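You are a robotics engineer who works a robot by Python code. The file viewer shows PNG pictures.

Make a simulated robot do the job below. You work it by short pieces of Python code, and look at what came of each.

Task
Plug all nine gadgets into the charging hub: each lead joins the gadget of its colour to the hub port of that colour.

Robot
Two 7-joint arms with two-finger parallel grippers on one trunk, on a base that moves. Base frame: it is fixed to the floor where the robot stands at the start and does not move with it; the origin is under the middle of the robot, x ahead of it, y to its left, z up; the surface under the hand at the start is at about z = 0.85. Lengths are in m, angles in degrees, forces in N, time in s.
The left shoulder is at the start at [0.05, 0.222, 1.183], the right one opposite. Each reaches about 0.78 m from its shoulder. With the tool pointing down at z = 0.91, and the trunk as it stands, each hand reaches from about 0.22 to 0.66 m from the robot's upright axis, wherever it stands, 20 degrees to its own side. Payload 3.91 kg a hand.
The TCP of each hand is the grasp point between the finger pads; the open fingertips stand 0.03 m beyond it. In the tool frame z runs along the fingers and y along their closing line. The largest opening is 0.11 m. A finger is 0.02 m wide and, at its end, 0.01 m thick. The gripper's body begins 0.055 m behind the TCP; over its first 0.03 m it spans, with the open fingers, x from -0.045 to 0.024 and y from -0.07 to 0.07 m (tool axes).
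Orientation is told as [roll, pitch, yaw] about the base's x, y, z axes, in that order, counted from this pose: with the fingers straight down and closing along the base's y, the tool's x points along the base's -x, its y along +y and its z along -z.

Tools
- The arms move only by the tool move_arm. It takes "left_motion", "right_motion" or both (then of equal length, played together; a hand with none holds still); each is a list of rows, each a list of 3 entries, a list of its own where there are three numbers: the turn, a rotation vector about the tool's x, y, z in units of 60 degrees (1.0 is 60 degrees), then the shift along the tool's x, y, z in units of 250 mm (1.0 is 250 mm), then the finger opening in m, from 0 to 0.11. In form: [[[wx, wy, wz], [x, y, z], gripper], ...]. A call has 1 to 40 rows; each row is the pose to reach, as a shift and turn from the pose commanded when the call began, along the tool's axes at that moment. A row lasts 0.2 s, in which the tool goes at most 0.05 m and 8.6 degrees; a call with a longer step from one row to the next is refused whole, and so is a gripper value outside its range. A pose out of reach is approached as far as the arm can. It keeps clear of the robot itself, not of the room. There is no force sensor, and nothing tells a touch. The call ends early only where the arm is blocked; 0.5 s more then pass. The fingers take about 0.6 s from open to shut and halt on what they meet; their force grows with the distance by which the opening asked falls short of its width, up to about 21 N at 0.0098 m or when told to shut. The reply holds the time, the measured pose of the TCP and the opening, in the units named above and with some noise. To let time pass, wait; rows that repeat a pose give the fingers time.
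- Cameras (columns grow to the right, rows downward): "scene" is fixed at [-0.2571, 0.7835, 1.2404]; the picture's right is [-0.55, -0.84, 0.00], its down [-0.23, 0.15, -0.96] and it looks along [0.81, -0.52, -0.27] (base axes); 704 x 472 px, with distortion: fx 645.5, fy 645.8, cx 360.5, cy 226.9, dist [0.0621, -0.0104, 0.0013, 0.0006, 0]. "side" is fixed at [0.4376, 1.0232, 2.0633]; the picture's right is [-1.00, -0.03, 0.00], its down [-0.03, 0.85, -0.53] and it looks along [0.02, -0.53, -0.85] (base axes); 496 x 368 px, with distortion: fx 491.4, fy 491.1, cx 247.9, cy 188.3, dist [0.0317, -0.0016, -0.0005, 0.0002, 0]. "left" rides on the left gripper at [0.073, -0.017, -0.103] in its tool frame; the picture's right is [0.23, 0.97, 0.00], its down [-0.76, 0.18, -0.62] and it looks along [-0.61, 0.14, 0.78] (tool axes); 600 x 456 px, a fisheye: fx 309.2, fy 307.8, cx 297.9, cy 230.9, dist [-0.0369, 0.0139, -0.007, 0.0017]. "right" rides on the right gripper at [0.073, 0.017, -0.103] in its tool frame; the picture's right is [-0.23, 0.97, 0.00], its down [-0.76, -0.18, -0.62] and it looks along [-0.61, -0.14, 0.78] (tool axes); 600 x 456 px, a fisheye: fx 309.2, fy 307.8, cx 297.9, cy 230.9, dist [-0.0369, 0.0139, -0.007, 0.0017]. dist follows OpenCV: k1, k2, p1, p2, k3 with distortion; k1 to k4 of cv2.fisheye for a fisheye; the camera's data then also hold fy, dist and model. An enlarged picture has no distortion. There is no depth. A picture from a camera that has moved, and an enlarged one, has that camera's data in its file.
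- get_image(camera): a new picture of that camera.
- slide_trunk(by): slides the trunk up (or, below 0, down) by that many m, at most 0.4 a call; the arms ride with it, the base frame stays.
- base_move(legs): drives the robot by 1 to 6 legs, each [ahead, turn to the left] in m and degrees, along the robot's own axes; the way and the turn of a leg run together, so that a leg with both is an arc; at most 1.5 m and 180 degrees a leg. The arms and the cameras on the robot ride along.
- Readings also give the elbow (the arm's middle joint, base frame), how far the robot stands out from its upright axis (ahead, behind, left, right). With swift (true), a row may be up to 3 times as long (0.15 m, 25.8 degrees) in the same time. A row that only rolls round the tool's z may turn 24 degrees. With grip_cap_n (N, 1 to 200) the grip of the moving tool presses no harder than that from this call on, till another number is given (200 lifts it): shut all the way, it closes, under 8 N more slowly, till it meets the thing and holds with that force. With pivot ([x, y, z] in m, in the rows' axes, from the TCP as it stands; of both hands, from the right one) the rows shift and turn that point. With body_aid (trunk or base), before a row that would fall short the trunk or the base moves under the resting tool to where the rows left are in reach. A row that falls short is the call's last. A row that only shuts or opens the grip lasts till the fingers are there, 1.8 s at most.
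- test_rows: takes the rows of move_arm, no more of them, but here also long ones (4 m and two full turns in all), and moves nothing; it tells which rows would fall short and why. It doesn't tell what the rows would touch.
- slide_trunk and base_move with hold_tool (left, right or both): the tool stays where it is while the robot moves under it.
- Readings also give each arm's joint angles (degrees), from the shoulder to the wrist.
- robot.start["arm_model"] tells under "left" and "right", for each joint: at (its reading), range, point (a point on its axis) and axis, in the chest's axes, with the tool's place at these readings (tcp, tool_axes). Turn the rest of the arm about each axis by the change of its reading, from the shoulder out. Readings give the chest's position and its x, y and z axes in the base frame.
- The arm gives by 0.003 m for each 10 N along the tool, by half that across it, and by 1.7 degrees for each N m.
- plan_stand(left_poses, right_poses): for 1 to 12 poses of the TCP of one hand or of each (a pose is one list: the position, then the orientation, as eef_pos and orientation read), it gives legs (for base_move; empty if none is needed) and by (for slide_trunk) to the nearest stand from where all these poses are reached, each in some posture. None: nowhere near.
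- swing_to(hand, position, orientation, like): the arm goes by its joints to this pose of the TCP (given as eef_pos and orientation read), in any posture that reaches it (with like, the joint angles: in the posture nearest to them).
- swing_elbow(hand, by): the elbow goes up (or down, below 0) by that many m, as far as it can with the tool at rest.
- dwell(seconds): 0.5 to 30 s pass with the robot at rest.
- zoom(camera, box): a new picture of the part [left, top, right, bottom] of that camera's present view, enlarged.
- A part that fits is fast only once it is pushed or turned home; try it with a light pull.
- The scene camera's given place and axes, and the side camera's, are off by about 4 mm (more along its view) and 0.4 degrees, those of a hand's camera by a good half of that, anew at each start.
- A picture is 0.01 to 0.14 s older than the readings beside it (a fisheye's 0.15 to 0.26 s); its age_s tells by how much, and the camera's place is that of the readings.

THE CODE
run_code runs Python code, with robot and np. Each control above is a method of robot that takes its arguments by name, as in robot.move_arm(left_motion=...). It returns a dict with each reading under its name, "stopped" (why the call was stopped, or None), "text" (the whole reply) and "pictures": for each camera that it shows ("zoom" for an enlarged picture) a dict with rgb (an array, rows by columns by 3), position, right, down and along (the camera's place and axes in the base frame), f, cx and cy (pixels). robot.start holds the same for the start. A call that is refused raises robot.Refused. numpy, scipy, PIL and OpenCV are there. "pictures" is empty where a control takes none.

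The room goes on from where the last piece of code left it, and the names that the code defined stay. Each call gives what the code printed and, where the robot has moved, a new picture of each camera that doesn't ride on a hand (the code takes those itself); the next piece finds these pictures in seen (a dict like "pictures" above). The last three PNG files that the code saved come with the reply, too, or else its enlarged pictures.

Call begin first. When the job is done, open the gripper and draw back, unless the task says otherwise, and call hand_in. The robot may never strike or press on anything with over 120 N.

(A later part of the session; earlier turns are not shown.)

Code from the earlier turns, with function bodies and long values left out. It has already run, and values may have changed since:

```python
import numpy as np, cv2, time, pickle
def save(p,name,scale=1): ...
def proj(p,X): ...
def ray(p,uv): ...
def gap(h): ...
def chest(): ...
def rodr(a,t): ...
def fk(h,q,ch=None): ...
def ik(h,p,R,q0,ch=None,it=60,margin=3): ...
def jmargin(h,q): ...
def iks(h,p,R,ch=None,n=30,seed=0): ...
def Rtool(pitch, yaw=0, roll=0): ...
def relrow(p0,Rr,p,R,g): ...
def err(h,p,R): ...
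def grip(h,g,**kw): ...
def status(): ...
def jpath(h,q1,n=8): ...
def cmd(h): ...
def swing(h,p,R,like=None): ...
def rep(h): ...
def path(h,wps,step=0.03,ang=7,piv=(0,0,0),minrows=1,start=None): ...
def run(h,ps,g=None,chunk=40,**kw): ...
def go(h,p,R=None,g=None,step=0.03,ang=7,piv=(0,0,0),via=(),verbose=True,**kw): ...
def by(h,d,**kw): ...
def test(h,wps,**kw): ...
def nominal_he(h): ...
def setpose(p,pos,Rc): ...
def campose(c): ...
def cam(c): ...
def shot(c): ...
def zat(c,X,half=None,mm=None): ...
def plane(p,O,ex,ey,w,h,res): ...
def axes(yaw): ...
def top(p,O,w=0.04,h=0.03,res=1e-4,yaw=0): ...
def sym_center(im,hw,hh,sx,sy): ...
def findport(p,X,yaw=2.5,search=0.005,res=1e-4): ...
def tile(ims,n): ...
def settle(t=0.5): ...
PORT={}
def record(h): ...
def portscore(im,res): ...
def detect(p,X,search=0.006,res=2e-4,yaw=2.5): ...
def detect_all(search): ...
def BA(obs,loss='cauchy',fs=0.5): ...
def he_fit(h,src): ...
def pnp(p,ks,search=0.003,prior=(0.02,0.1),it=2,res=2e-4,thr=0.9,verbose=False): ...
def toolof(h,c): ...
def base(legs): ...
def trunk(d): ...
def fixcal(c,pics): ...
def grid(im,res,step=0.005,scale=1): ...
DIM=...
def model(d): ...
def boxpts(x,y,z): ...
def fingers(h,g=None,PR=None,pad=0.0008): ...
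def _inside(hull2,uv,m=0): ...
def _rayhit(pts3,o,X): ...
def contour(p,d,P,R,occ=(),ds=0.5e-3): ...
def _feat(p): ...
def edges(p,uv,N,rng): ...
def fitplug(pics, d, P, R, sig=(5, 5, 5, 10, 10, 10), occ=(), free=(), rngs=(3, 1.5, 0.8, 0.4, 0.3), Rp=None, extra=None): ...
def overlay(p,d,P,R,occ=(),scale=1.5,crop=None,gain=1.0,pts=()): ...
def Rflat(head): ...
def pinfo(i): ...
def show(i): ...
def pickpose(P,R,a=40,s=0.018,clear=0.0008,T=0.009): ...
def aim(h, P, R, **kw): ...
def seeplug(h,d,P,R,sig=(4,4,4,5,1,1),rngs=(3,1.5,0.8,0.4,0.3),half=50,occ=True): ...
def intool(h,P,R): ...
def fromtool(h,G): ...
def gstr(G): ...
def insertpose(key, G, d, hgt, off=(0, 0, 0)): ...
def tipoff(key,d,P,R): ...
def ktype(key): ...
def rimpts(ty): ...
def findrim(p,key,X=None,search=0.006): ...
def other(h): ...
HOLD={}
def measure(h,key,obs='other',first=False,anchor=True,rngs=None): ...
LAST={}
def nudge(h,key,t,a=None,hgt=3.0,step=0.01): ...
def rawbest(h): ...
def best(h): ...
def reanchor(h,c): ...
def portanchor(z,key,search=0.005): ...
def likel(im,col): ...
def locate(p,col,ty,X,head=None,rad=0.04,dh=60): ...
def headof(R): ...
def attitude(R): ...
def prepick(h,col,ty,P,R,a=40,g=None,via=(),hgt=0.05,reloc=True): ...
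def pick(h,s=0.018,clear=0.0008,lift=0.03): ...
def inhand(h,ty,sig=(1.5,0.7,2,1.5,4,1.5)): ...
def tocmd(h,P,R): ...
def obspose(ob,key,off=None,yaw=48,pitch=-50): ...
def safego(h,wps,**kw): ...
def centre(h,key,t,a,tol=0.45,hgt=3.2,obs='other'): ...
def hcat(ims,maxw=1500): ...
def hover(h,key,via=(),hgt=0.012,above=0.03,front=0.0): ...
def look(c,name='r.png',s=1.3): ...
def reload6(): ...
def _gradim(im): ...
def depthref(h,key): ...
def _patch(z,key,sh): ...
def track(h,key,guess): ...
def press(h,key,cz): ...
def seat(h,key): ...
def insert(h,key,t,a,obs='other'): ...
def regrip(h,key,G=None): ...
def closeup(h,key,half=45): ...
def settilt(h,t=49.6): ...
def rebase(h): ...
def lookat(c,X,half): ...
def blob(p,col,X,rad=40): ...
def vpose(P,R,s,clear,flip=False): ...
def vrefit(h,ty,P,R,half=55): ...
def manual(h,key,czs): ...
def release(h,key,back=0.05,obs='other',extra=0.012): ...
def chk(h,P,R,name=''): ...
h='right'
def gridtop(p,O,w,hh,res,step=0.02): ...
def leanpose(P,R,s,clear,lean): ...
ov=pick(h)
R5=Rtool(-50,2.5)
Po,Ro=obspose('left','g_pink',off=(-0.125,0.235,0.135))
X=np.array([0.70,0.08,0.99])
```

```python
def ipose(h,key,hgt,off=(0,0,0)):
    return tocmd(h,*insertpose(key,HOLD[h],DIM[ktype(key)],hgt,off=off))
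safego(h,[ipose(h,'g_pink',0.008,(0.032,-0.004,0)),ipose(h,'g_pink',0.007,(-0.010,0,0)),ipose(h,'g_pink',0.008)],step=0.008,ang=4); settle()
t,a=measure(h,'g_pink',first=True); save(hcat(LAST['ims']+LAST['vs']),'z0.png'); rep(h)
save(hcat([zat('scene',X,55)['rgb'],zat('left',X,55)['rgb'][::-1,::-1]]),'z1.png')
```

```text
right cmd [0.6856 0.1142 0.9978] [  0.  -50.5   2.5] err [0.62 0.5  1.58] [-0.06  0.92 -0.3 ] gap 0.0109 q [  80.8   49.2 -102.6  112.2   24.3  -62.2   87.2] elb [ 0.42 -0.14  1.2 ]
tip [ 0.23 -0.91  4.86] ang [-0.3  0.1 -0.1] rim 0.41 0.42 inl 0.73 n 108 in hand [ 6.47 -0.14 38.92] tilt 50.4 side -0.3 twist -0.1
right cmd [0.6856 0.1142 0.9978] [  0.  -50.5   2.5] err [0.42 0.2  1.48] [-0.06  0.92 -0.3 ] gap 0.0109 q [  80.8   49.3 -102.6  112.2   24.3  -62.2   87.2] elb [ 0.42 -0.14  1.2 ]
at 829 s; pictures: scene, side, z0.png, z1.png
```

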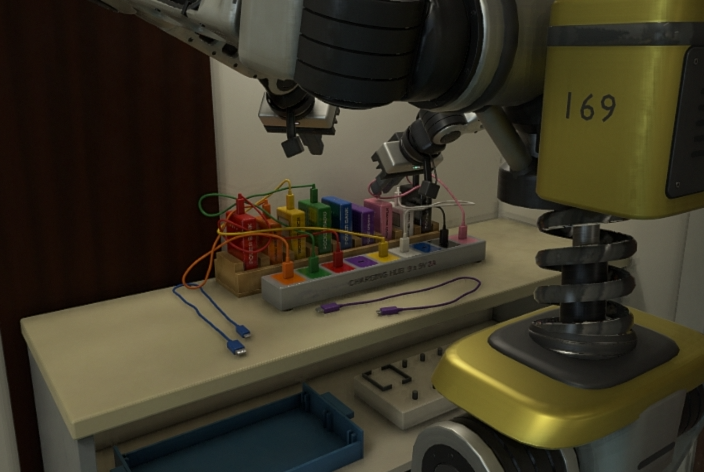

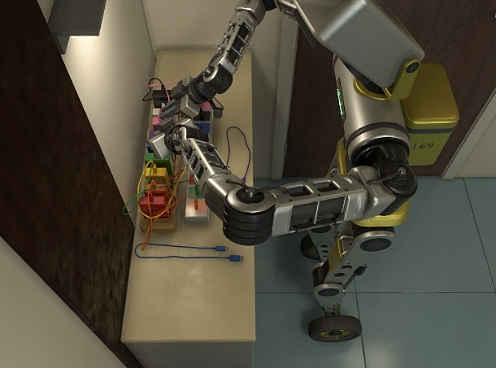

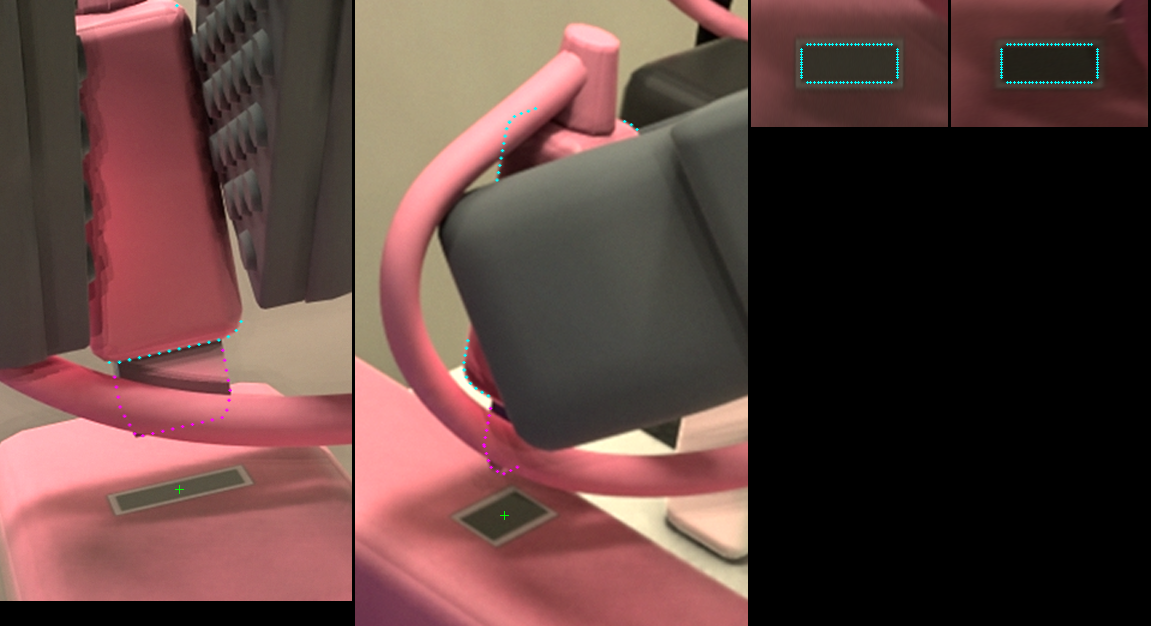

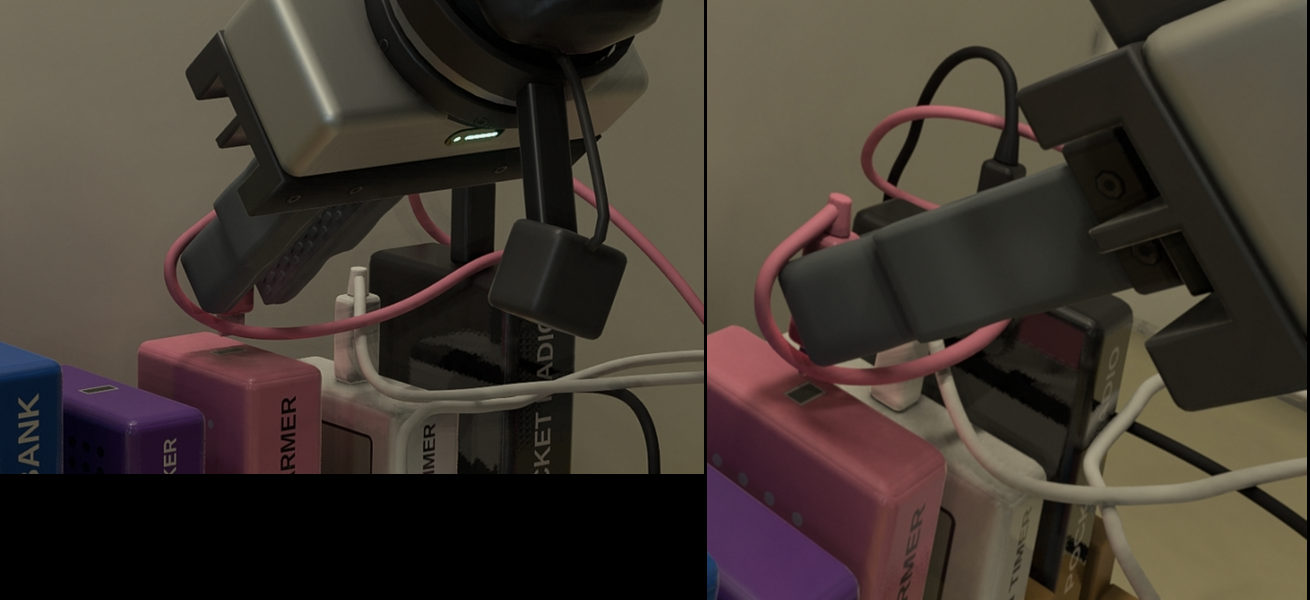

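```python
zo,zb=LAST['pics']; Pp=LAST['P']; Rp=LAST['R']
def raycheck(zo,zb,uvs,depths=(0,5,10,15,20,25)):
    a=np.clip(zo['rgb']*1.7,0,255).astype(np.uint8).copy(); b=np.clip(zb['rgb']*1.7,0,255).astype(np.uint8).copy(); b=cv2.resize(b,None,fx=2,fy=2)
    for uv in uvs:
        cv2.drawMarker(a,tuple(int(x) for x in uv),(0,255,0),cv2.MARKER_CROSS,9,1); d=ray(zo,uv)[0]
        for k in depths:
            s=(Pp[0]-k*1e-3-zo['position'][0])/d[0]; Xk=zo['position']+s*d; q=proj(zb,Xk)[0]*2
            cv2.circle(b,(int(q[0]),int(q[1])),2,(0,255,0),-1)
            print(k,np.round((Xk-Pp)*1000,1),end='; ')
        print()
    return a[::-1,::-1],b[::-1,::-1]
uv=proj(zo,Pp+Rp[:,2]*0.0052)[0]
a_,b_=raycheck(zo,zb,[uv]); save(hcat([a_,b_[250:950,250:950]]),'z0.png')
```

```text
0 [ 0.  -0.  -5.2]; 5 [-5.   0.3 -3.7]; 10 [-10.    0.7  -2.2]; 15 [-15.    1.1  -0.8]; 20 [-20.    1.4   0.7]; 25 [-25.    1.8   2.2];
at 829 s; pictures: z0.png
```

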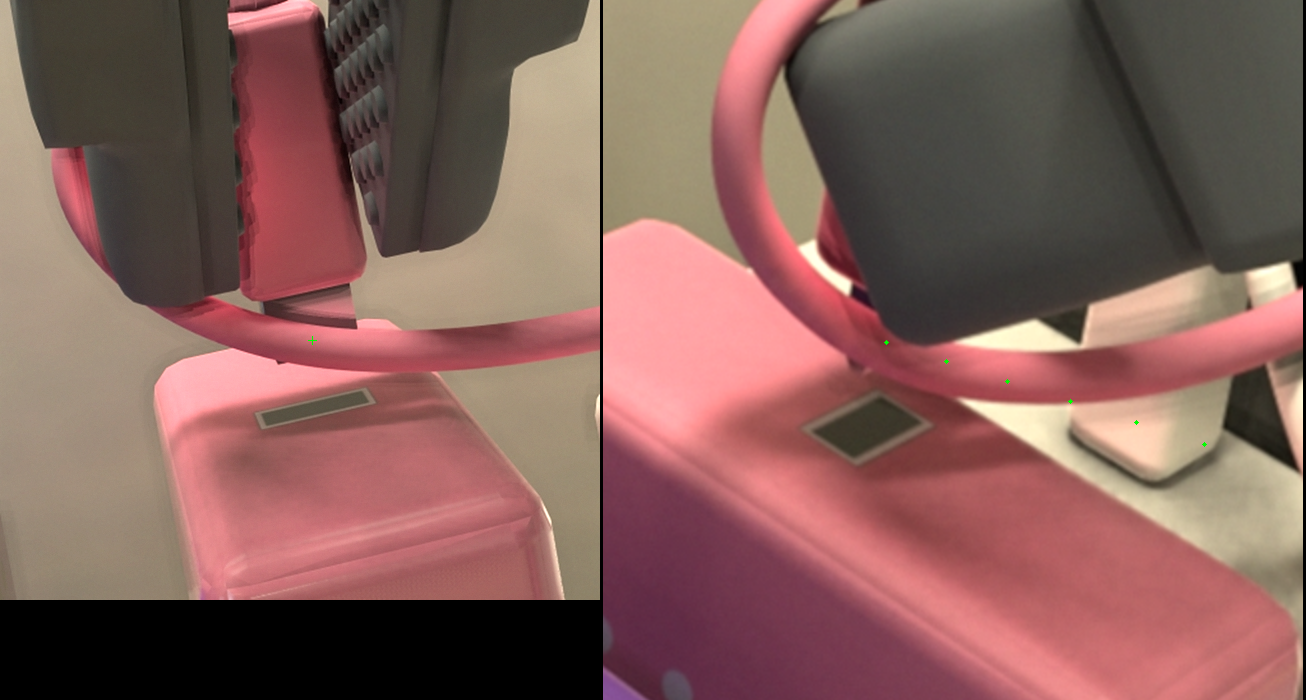

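```python
OBS=cmd('left'); go('left',np.array([0.56,0.42,1.13]),Rtool(-40,-40))
safego(h,[(np.array([0.68,0.115,1.04]),R5),(np.array([0.63,0.12,1.12]),Rtool(-35,0)),(np.array([0.60,0.08,1.22]),Rtool(-30,0))],step=0.02,ang=6); settle()
X=np.array([0.65,0.03,1.06]); save(hcat([zat('scene',X,90)['rgb'],zat('left',X,90)['rgb'][::-1,::-1]]),'z0.png');  save(zat('side',X,70),'z1.png',1.3)
```

```text
left cmd [0.56 0.42 1.13] [  0. -40. -40.] err [-2.5 -0.5 -0.3] [-0.5  -0.36 -0.63] gap 0.0 q [ 127.6   54.3 -124.9  129.7   81.   -38.9   36.8] elb [0.32 0.74 1.34]
right cmd [0.6  0.08 1.22] [  0. -30.   0.] err [2.8 1.7 2.4] [-0.17  0.5  -0.4 ] gap 0.0109 q [112.   56.1 -85.5 117.7  84.5 -92.2  64.7] elb [ 0.39 -0.17  1.31]
at 836 s; pictures: scene, side, z0.png, z1.png
```

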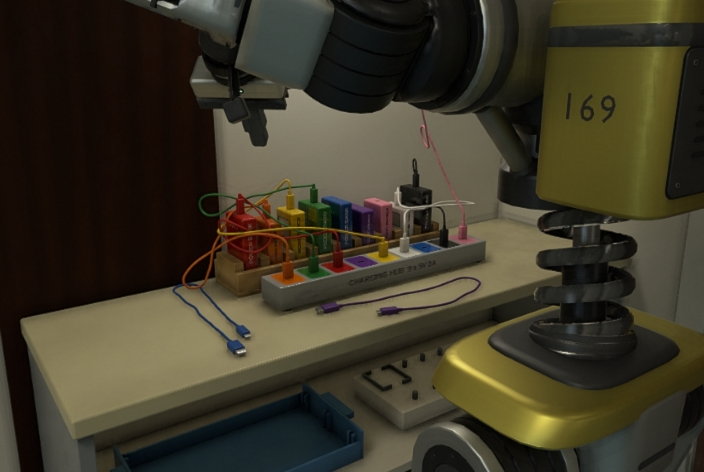

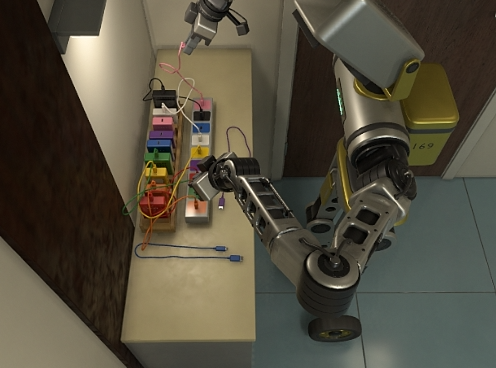

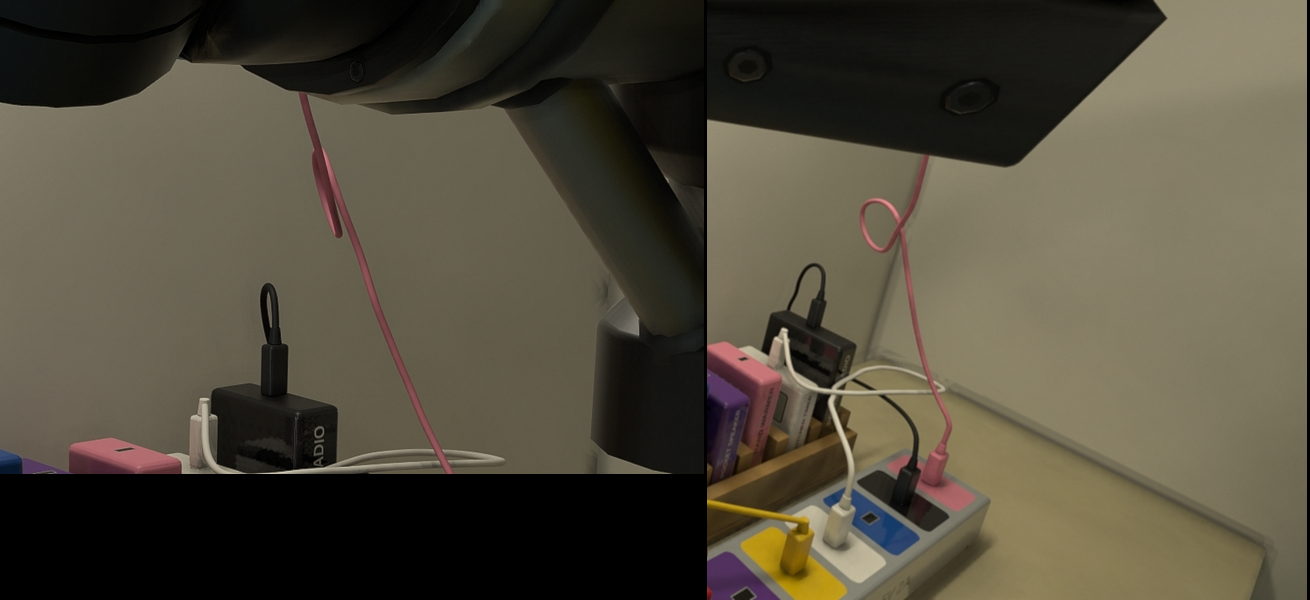

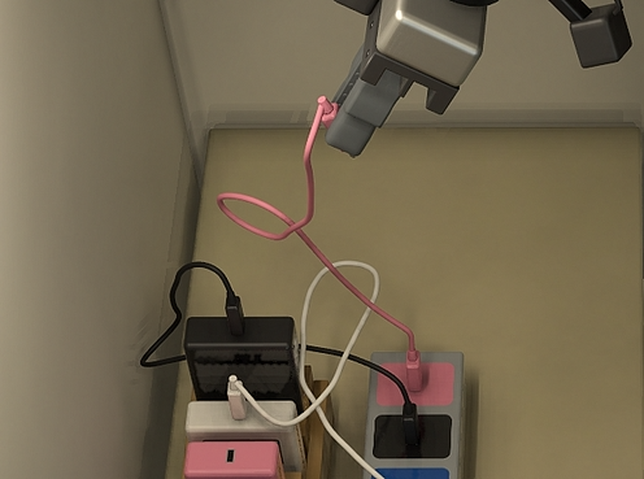

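```python
ims=[]
for p_,r_ in [((0.60,0.15,1.13),Rtool(-20,0)),((0.61,0.19,1.05),Rtool(-15,0))]:
    safego(h,[(np.array(p_),r_)],step=0.02,ang=6); settle()
    X=np.array([0.66,0.08,1.03]); ims.append(hcat([zat('scene',X,90)['rgb'],zat('side',X,60)['rgb']]))
save(tile(ims,1),'z0.png'); save(shot('left')['rgb'][::-1,::-1],'l.png',1.5)
```

```text
right cmd [0.6  0.15 1.13] [  0. -20.   0.] err [ 1.6 -0.1  1.9] [-0.28  0.8  -0.4 ] gap 0.0109 q [102.7  43.8 -91.2 113.9  83.  -88.   73.8] elb [ 0.44 -0.12  1.29]
right cmd [0.61 0.19 1.05] [  0. -15.   0.] err [-0.6  1.6  1. ] [ 0.1   0.7  -0.47] gap 0.0109 q [ 93.9  34.8 -96.  106.9  77.9 -81.9  77.1] elb [ 0.47 -0.08  1.26]
at 840 s; pictures: scene, side, z0.png, l.png
```

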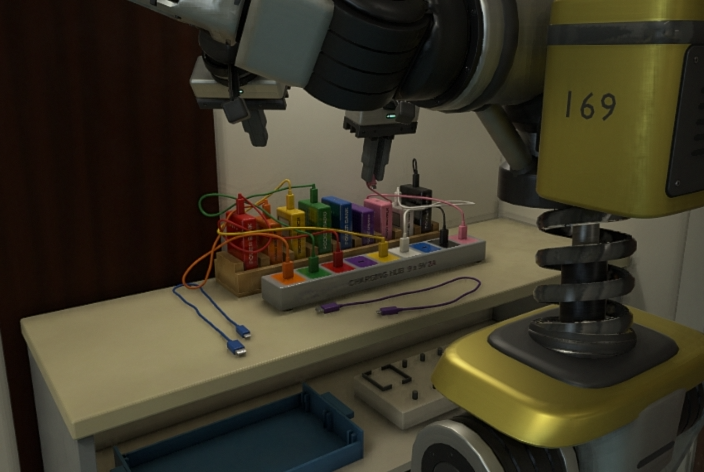

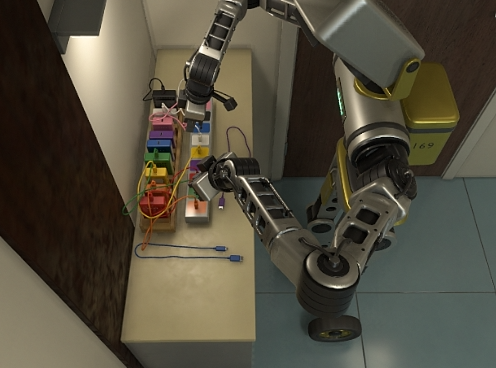

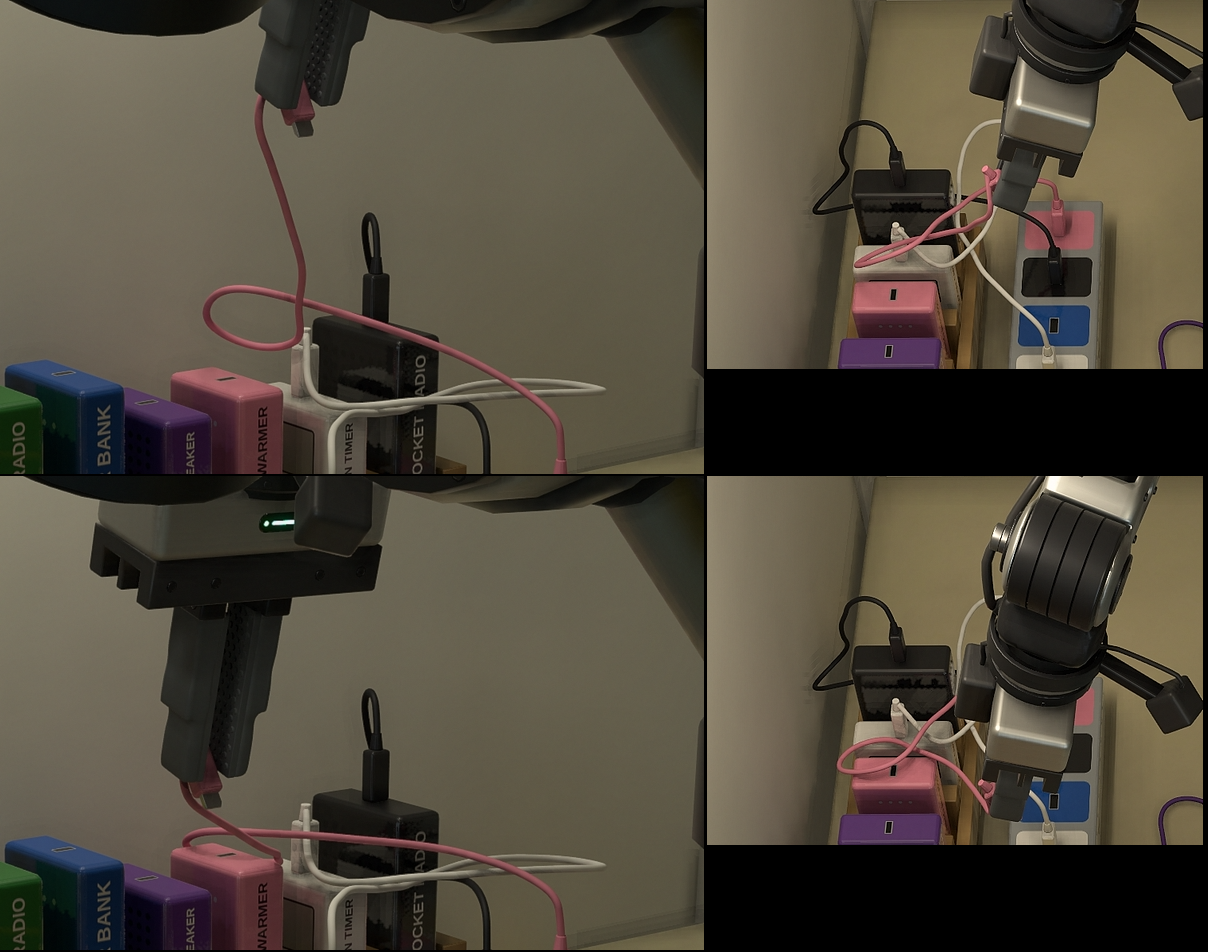

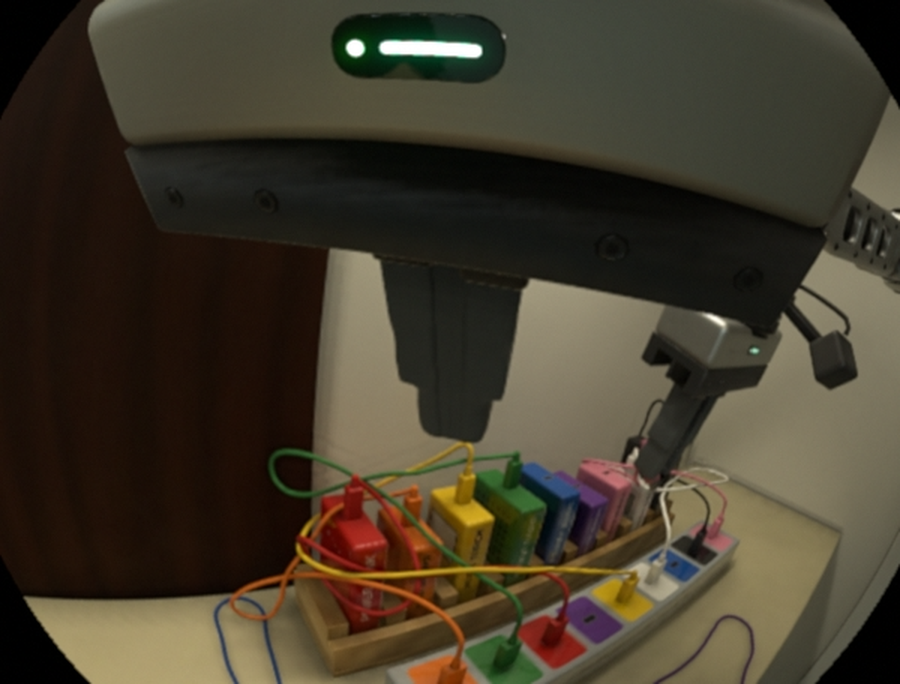

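```python
go('left',np.array([0.50,0.60,1.15]),Rtool(-20,-20))
ims=[]; H0=PORT['h_pink']+[0,0,0.035]
for p_,r_ in [((0.59,0.25,1.10),Rtool(-15,10)),((0.59,0.295,1.115),Rtool(-15,10)),((0.59,0.325,1.125),Rtool(-15,10))]:
    safego(h,[(np.array(p_),r_)],step=0.012,ang=6); settle()
    Pp,Rp=fromtool(h,HOLD[h]); print('span',np.linalg.norm(Pp-0.035*Rp[:,2]-H0))
    X=np.array([0.62,0.15,1.02]); ims.append(zat('scene',X,95)['rgb'])
save(tile(ims,2),'z0.png')
```

```text
left cmd [0.5  0.6  1.15] [  0. -20. -20.] err [-0.1  2.5  1.3] [-0.21 -0.03 -0.27] gap 0.0 q [ 136.3   82.  -119.6  126.7   97.6  -80.5   20.8] elb [0.21 0.8  1.28]
right cmd [0.59 0.25 1.1 ] [ -0. -15.  10.] err [3.5 2.1 2.4] [-0.39  0.54 -0.38] gap 0.0109 q [ 98.1  26.  -90.8 104.6  84.  -86.6  72.5] elb [ 0.49 -0.04  1.28]
span 0.3105082855418581
right cmd [0.59  0.295 1.115] [  0. -15.  10.] err [3.1 0.3 1.3] [-0.29  0.56 -0.35] gap 0.0109 q [ 99.4  17.7 -90.1  98.2  85.4 -87.6  74.3] elb [0.5  0.   1.29]
span 0.3552063637071851
right cmd [0.59  0.325 1.125] [  0. -15.  10.] err [4.9 0.8 1.7] [-0.39  0.54 -0.38] gap 0.0109 q [100.1  11.7 -89.   92.5  86.1 -88.9  74.5] elb [0.5  0.03 1.3 ]
span 0.3867309912826157
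at 848 s; pictures: scene, side, z0.png
```

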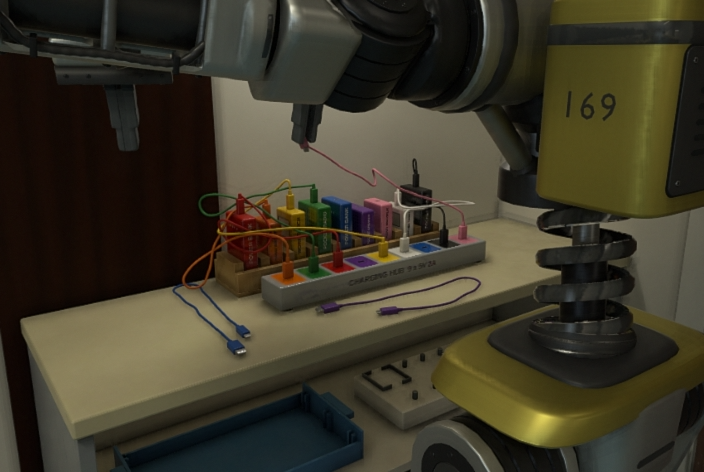

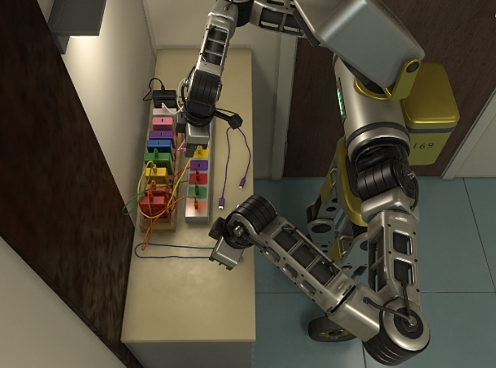

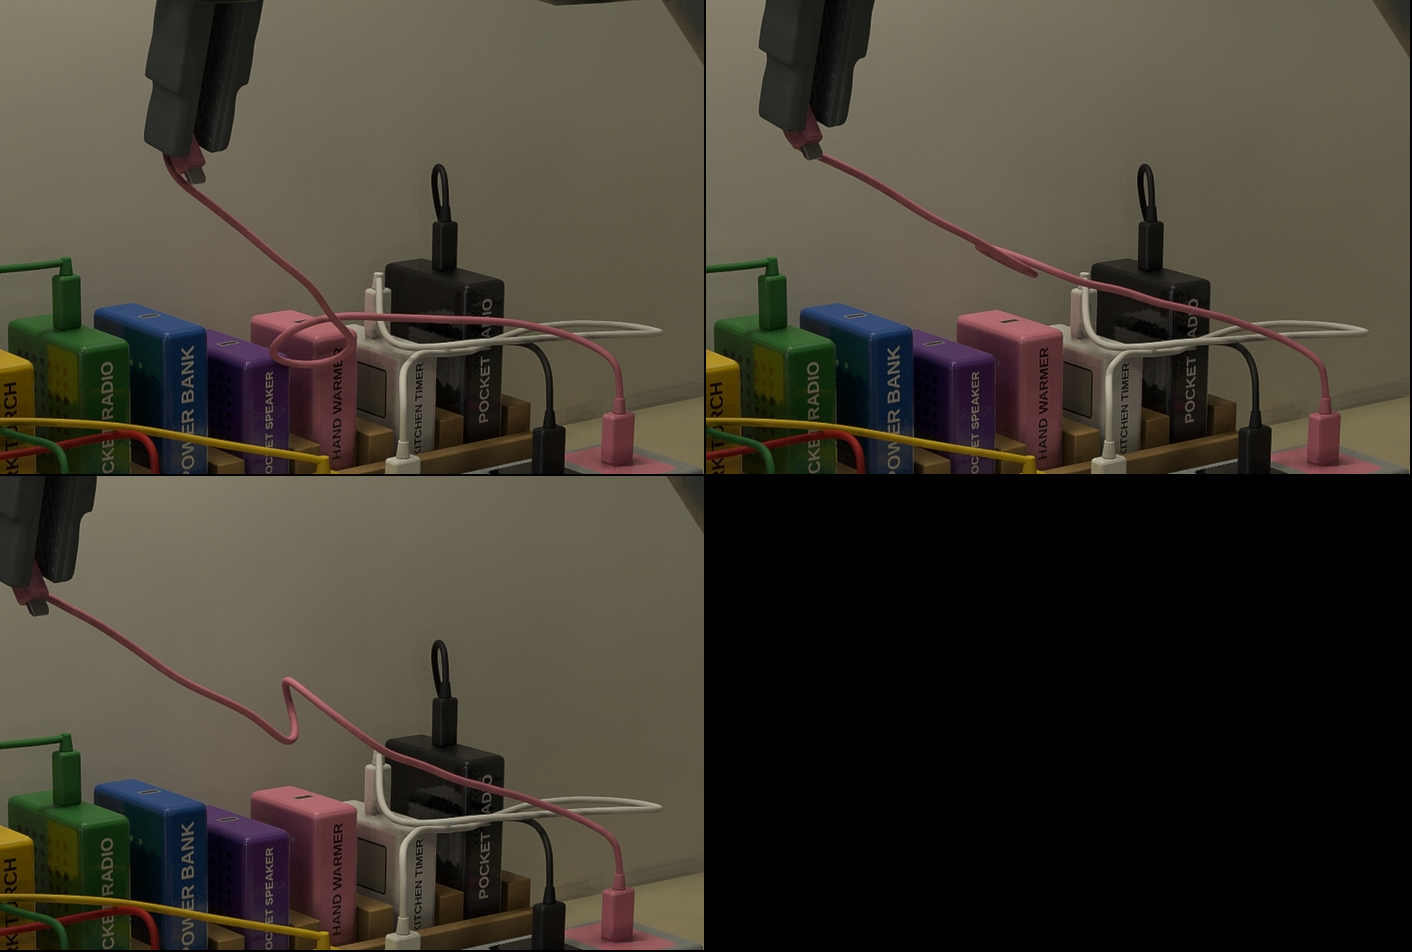

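```python
ims=[]
for p_,r_ in [((0.59,0.338,1.13),Rtool(-15,10)),((0.59,0.35,1.133),Rtool(-15,10))]:
    safego(h,[(np.array(p_),r_)],step=0.007,ang=6); settle()
    Pp,Rp=fromtool(h,HOLD[h]); print('span',np.linalg.norm(Pp-0.035*Rp[:,2]-H0))
    X=np.array([0.62,0.17,1.02]); ims.append(hcat([zat('scene',X,100)['rgb'],zat('left',X,60)['rgb'][::-1,::-1][60:532]]))
save(tile(ims,1),'z0.png')
```

```text
right cmd [0.59  0.338 1.13 ] [  0. -15.  10.] err [3.9 0.9 2.5] [-0.29  0.56 -0.35] gap 0.0109 q [100.4   9.3 -88.6  90.2  86.3 -89.3  74.6] elb [0.5  0.05 1.29]
span 0.4004840166371286
right cmd [0.59  0.35  1.133] [  0. -15.  10.] err [ 2.5 -1.4  2.6] [-0.29  0.56 -0.35] gap 0.0109 q [100.6   7.  -88.2  87.8  86.5 -89.7  74.5] elb [0.5  0.06 1.3 ]
span 0.4119882160552894
at 851 s; pictures: scene, side, z0.png
```

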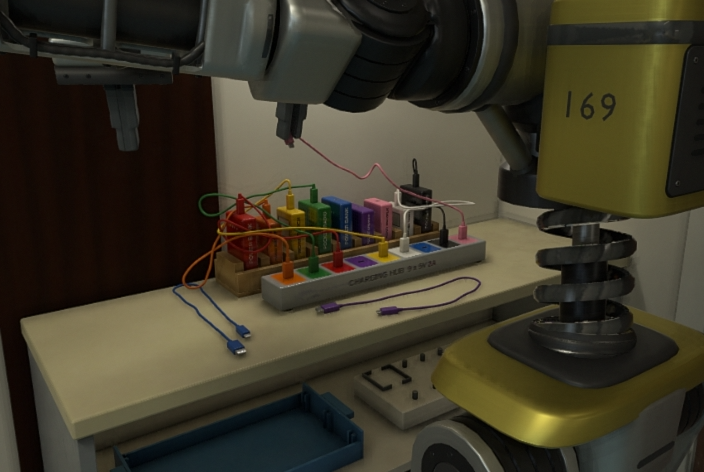

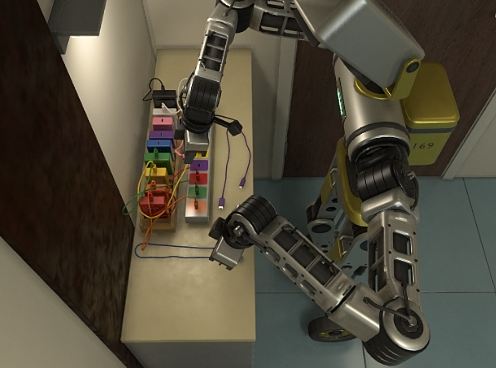

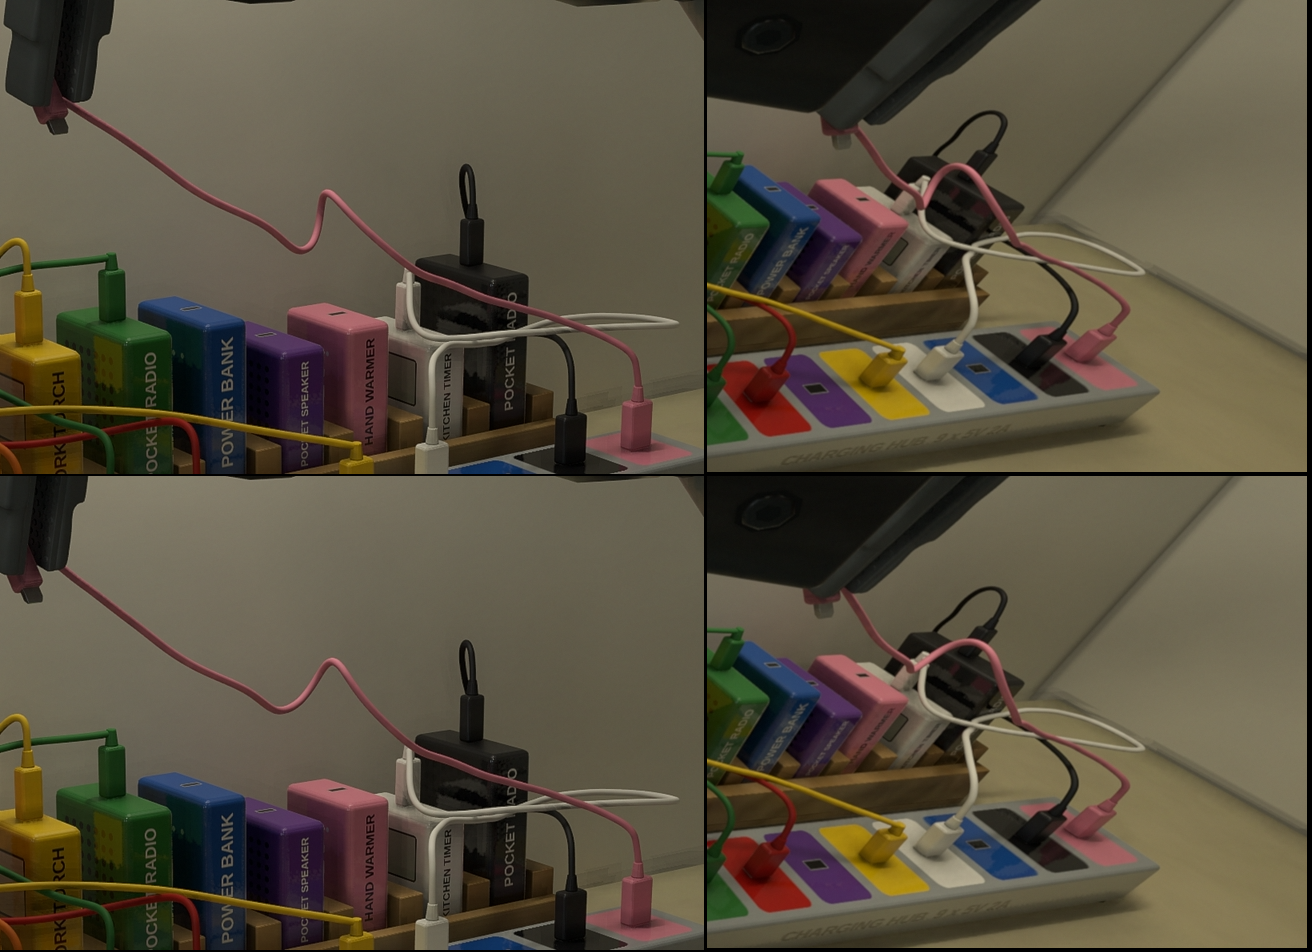

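```python
ims=[]
for k in range(2):
    settle(5); ims.append(hcat([zat('scene',X,100)['rgb'],zat('left',X,60)['rgb'][::-1,::-1][60:532]]))
save(tile(ims,1),'z0.png')
```

```text
at 861 s; pictures: scene, side, z0.png
```

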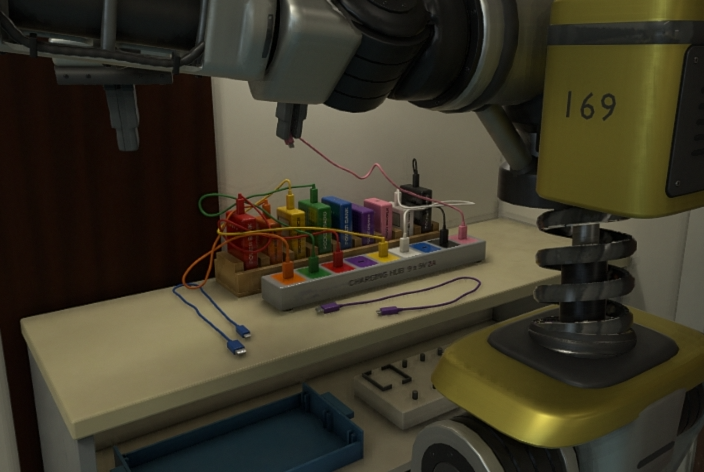

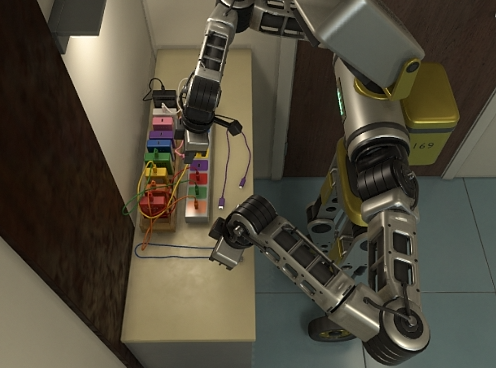

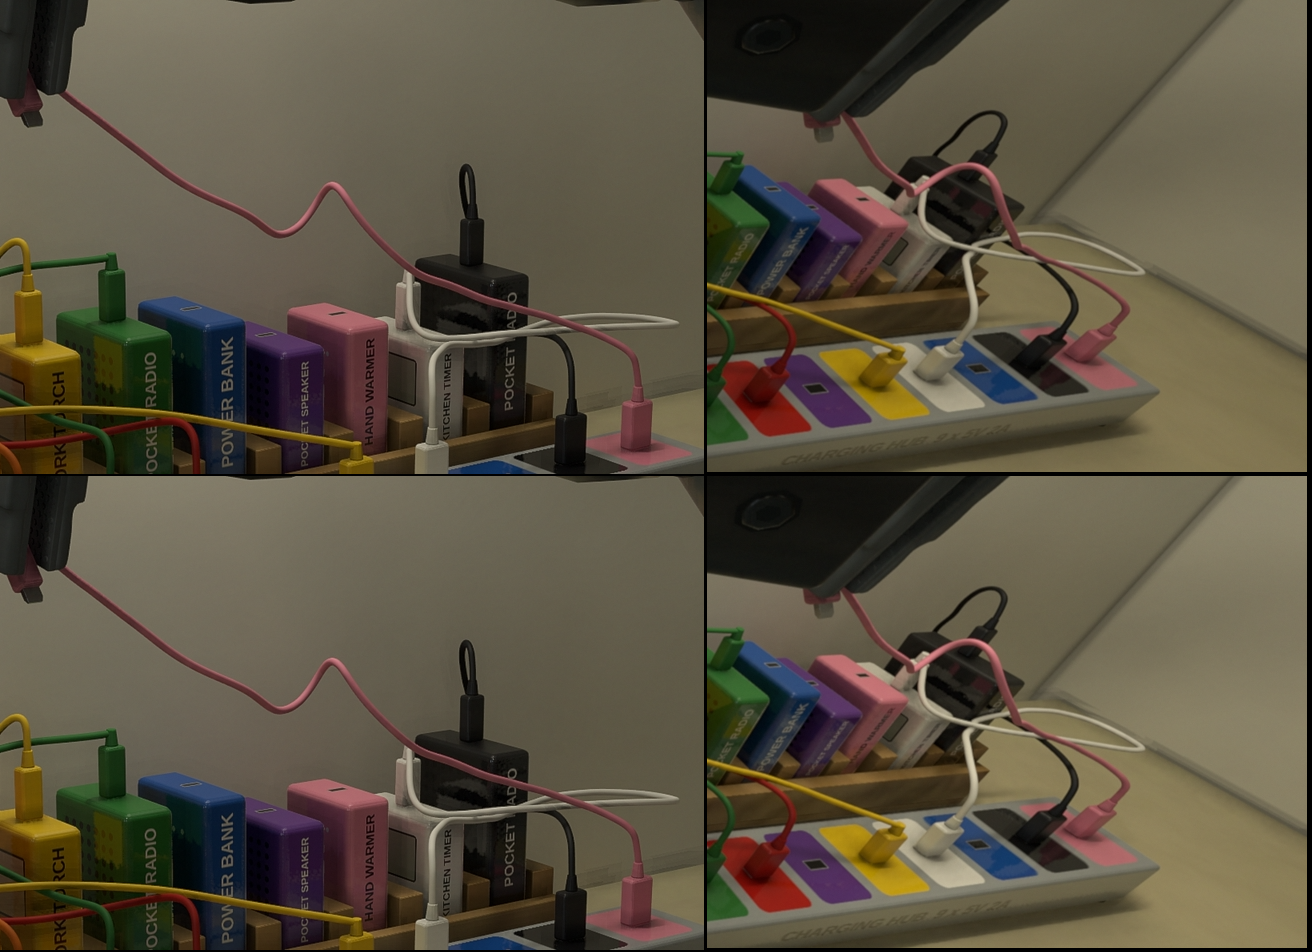

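```python
ims=[]
for p_,r_ in [((0.68,0.26,1.11),Rtool(-35,5)),((0.70,0.17,1.11),Rtool(-35,5)),((0.70,0.08,1.12),Rtool(-35,5))]:
    safego(h,[(np.array(p_),r_)],step=0.02,ang=6); settle()
    X=np.array([0.66,0.08,1.03]); ims.append(hcat([zat('scene',X,90)['rgb'],zat('side',X,60)['rgb']]))
save(tile(ims,1),'z0.png',0.85)
```

```text
right cmd [0.68 0.26 1.11] [ -0. -35.   5.] err [ 2.9 -1.1  0.8] [-0.17  0.99 -0.16] gap 0.0109 q [ 99.5  23.1 -97.1  97.   65.1 -76.2  76.8] elb [ 0.49 -0.02  1.29]
right cmd [0.7  0.17 1.11] [ -0. -35.   5.] err [ 1.5 -0.9  2.9] [-0.16  0.89 -0.26] gap 0.0109 q [ 99.6  37.8 -97.3 101.2  66.1 -71.9  67. ] elb [ 0.46 -0.09  1.28]
right cmd [0.7  0.08 1.12] [ -0. -35.   5.] err [ 2.1 -2.6  2.1] [-0.18  1.09 -0.06] gap 0.0109 q [100.9  52.5 -97.  104.2  69.5 -68.8  54.9] elb [ 0.41 -0.16  1.28]
at 867 s; pictures: scene, side, z0.png
```

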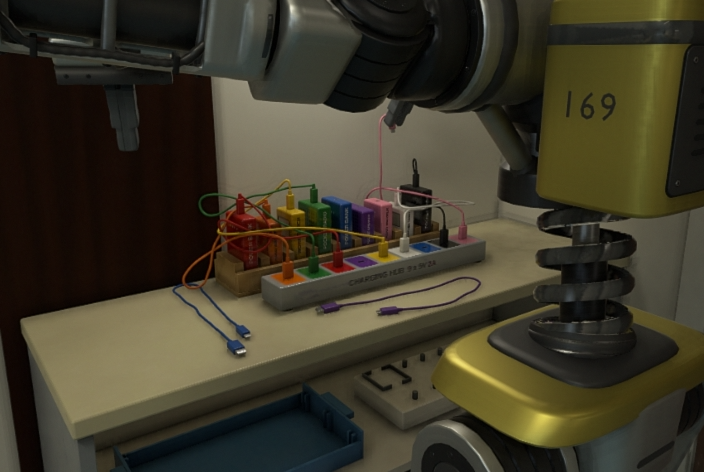

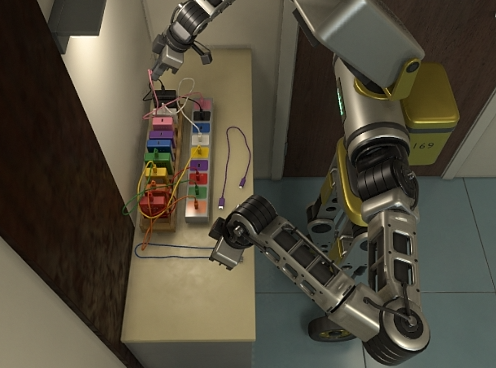

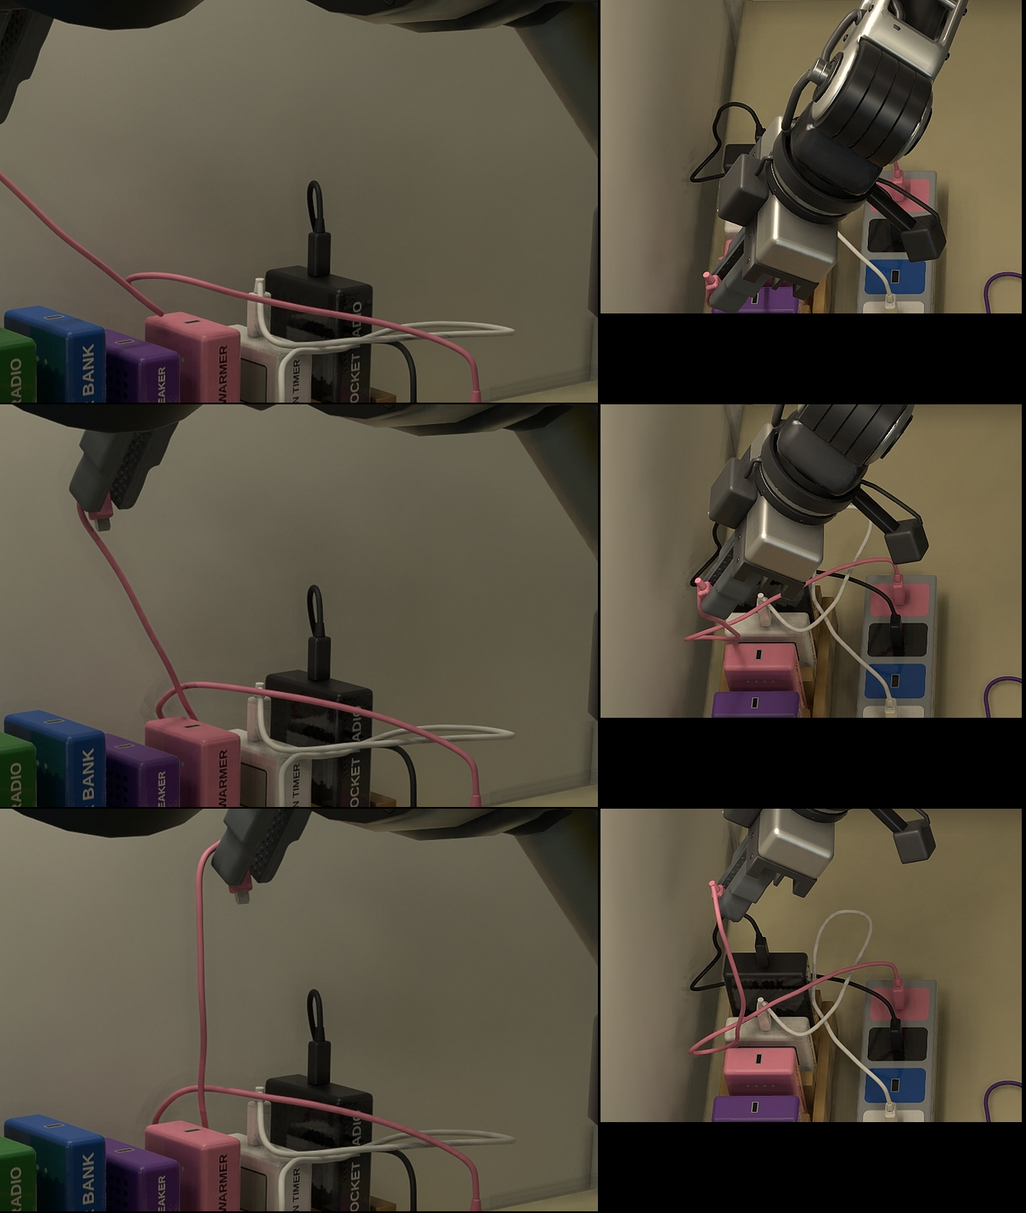

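```python
go('left',OBS[0]+[-0.03,0.06,0.03],OBS[1],via=[(np.array([0.58,0.45,1.14]),Rtool(-40,-40))])
ims=[]
for p_,r_ in [((0.72,0.115,1.07),R5),((0.722,0.135,1.035),R5)]:
    safego(h,[(np.array(p_),r_)],step=0.012,ang=6); settle()
    X=np.array([0.72,0.11,1.0]); ims.append(hcat([zat('scene',X,55)['rgb'],zat('left',X,75)['rgb'][::-1,::-1][64:536]]))
save(tile(ims,1),'z0.png'); save(shot('right')['rgb'][::-1,::-1],'r.png',1.5)
```

```text
left cmd [0.6501 0.329  1.1136] [  0. -50. -48.] err [ 1.54 -0.28  4.57] [-0.07 -0.07 -0.2 ] gap 0.0 q [ 110.4   36.  -115.9  108.1   74.8  -25.8   34.5] elb [0.41 0.68 1.32]
right cmd [0.72  0.115 1.07 ] [ -0.  -50.    2.5] err [ 2.5 -0.3  1. ] [-0.36  0.78 -0.28] gap 0.0109 q [  92.1   47.5 -101.6  107.5   39.4  -61.8   78.1] elb [ 0.43 -0.13  1.24]
right cmd [0.722 0.135 1.035] [ -0.  -50.    2.5] err [ 0.4 -0.9  1.6] [-0.36  0.78 -0.28] gap 0.0109 q [  87.2   43.3 -102.   105.1   33.9  -61.9   82.4] elb [ 0.44 -0.12  1.22]
at 874 s; pictures: scene, side, z0.png, r.png
```

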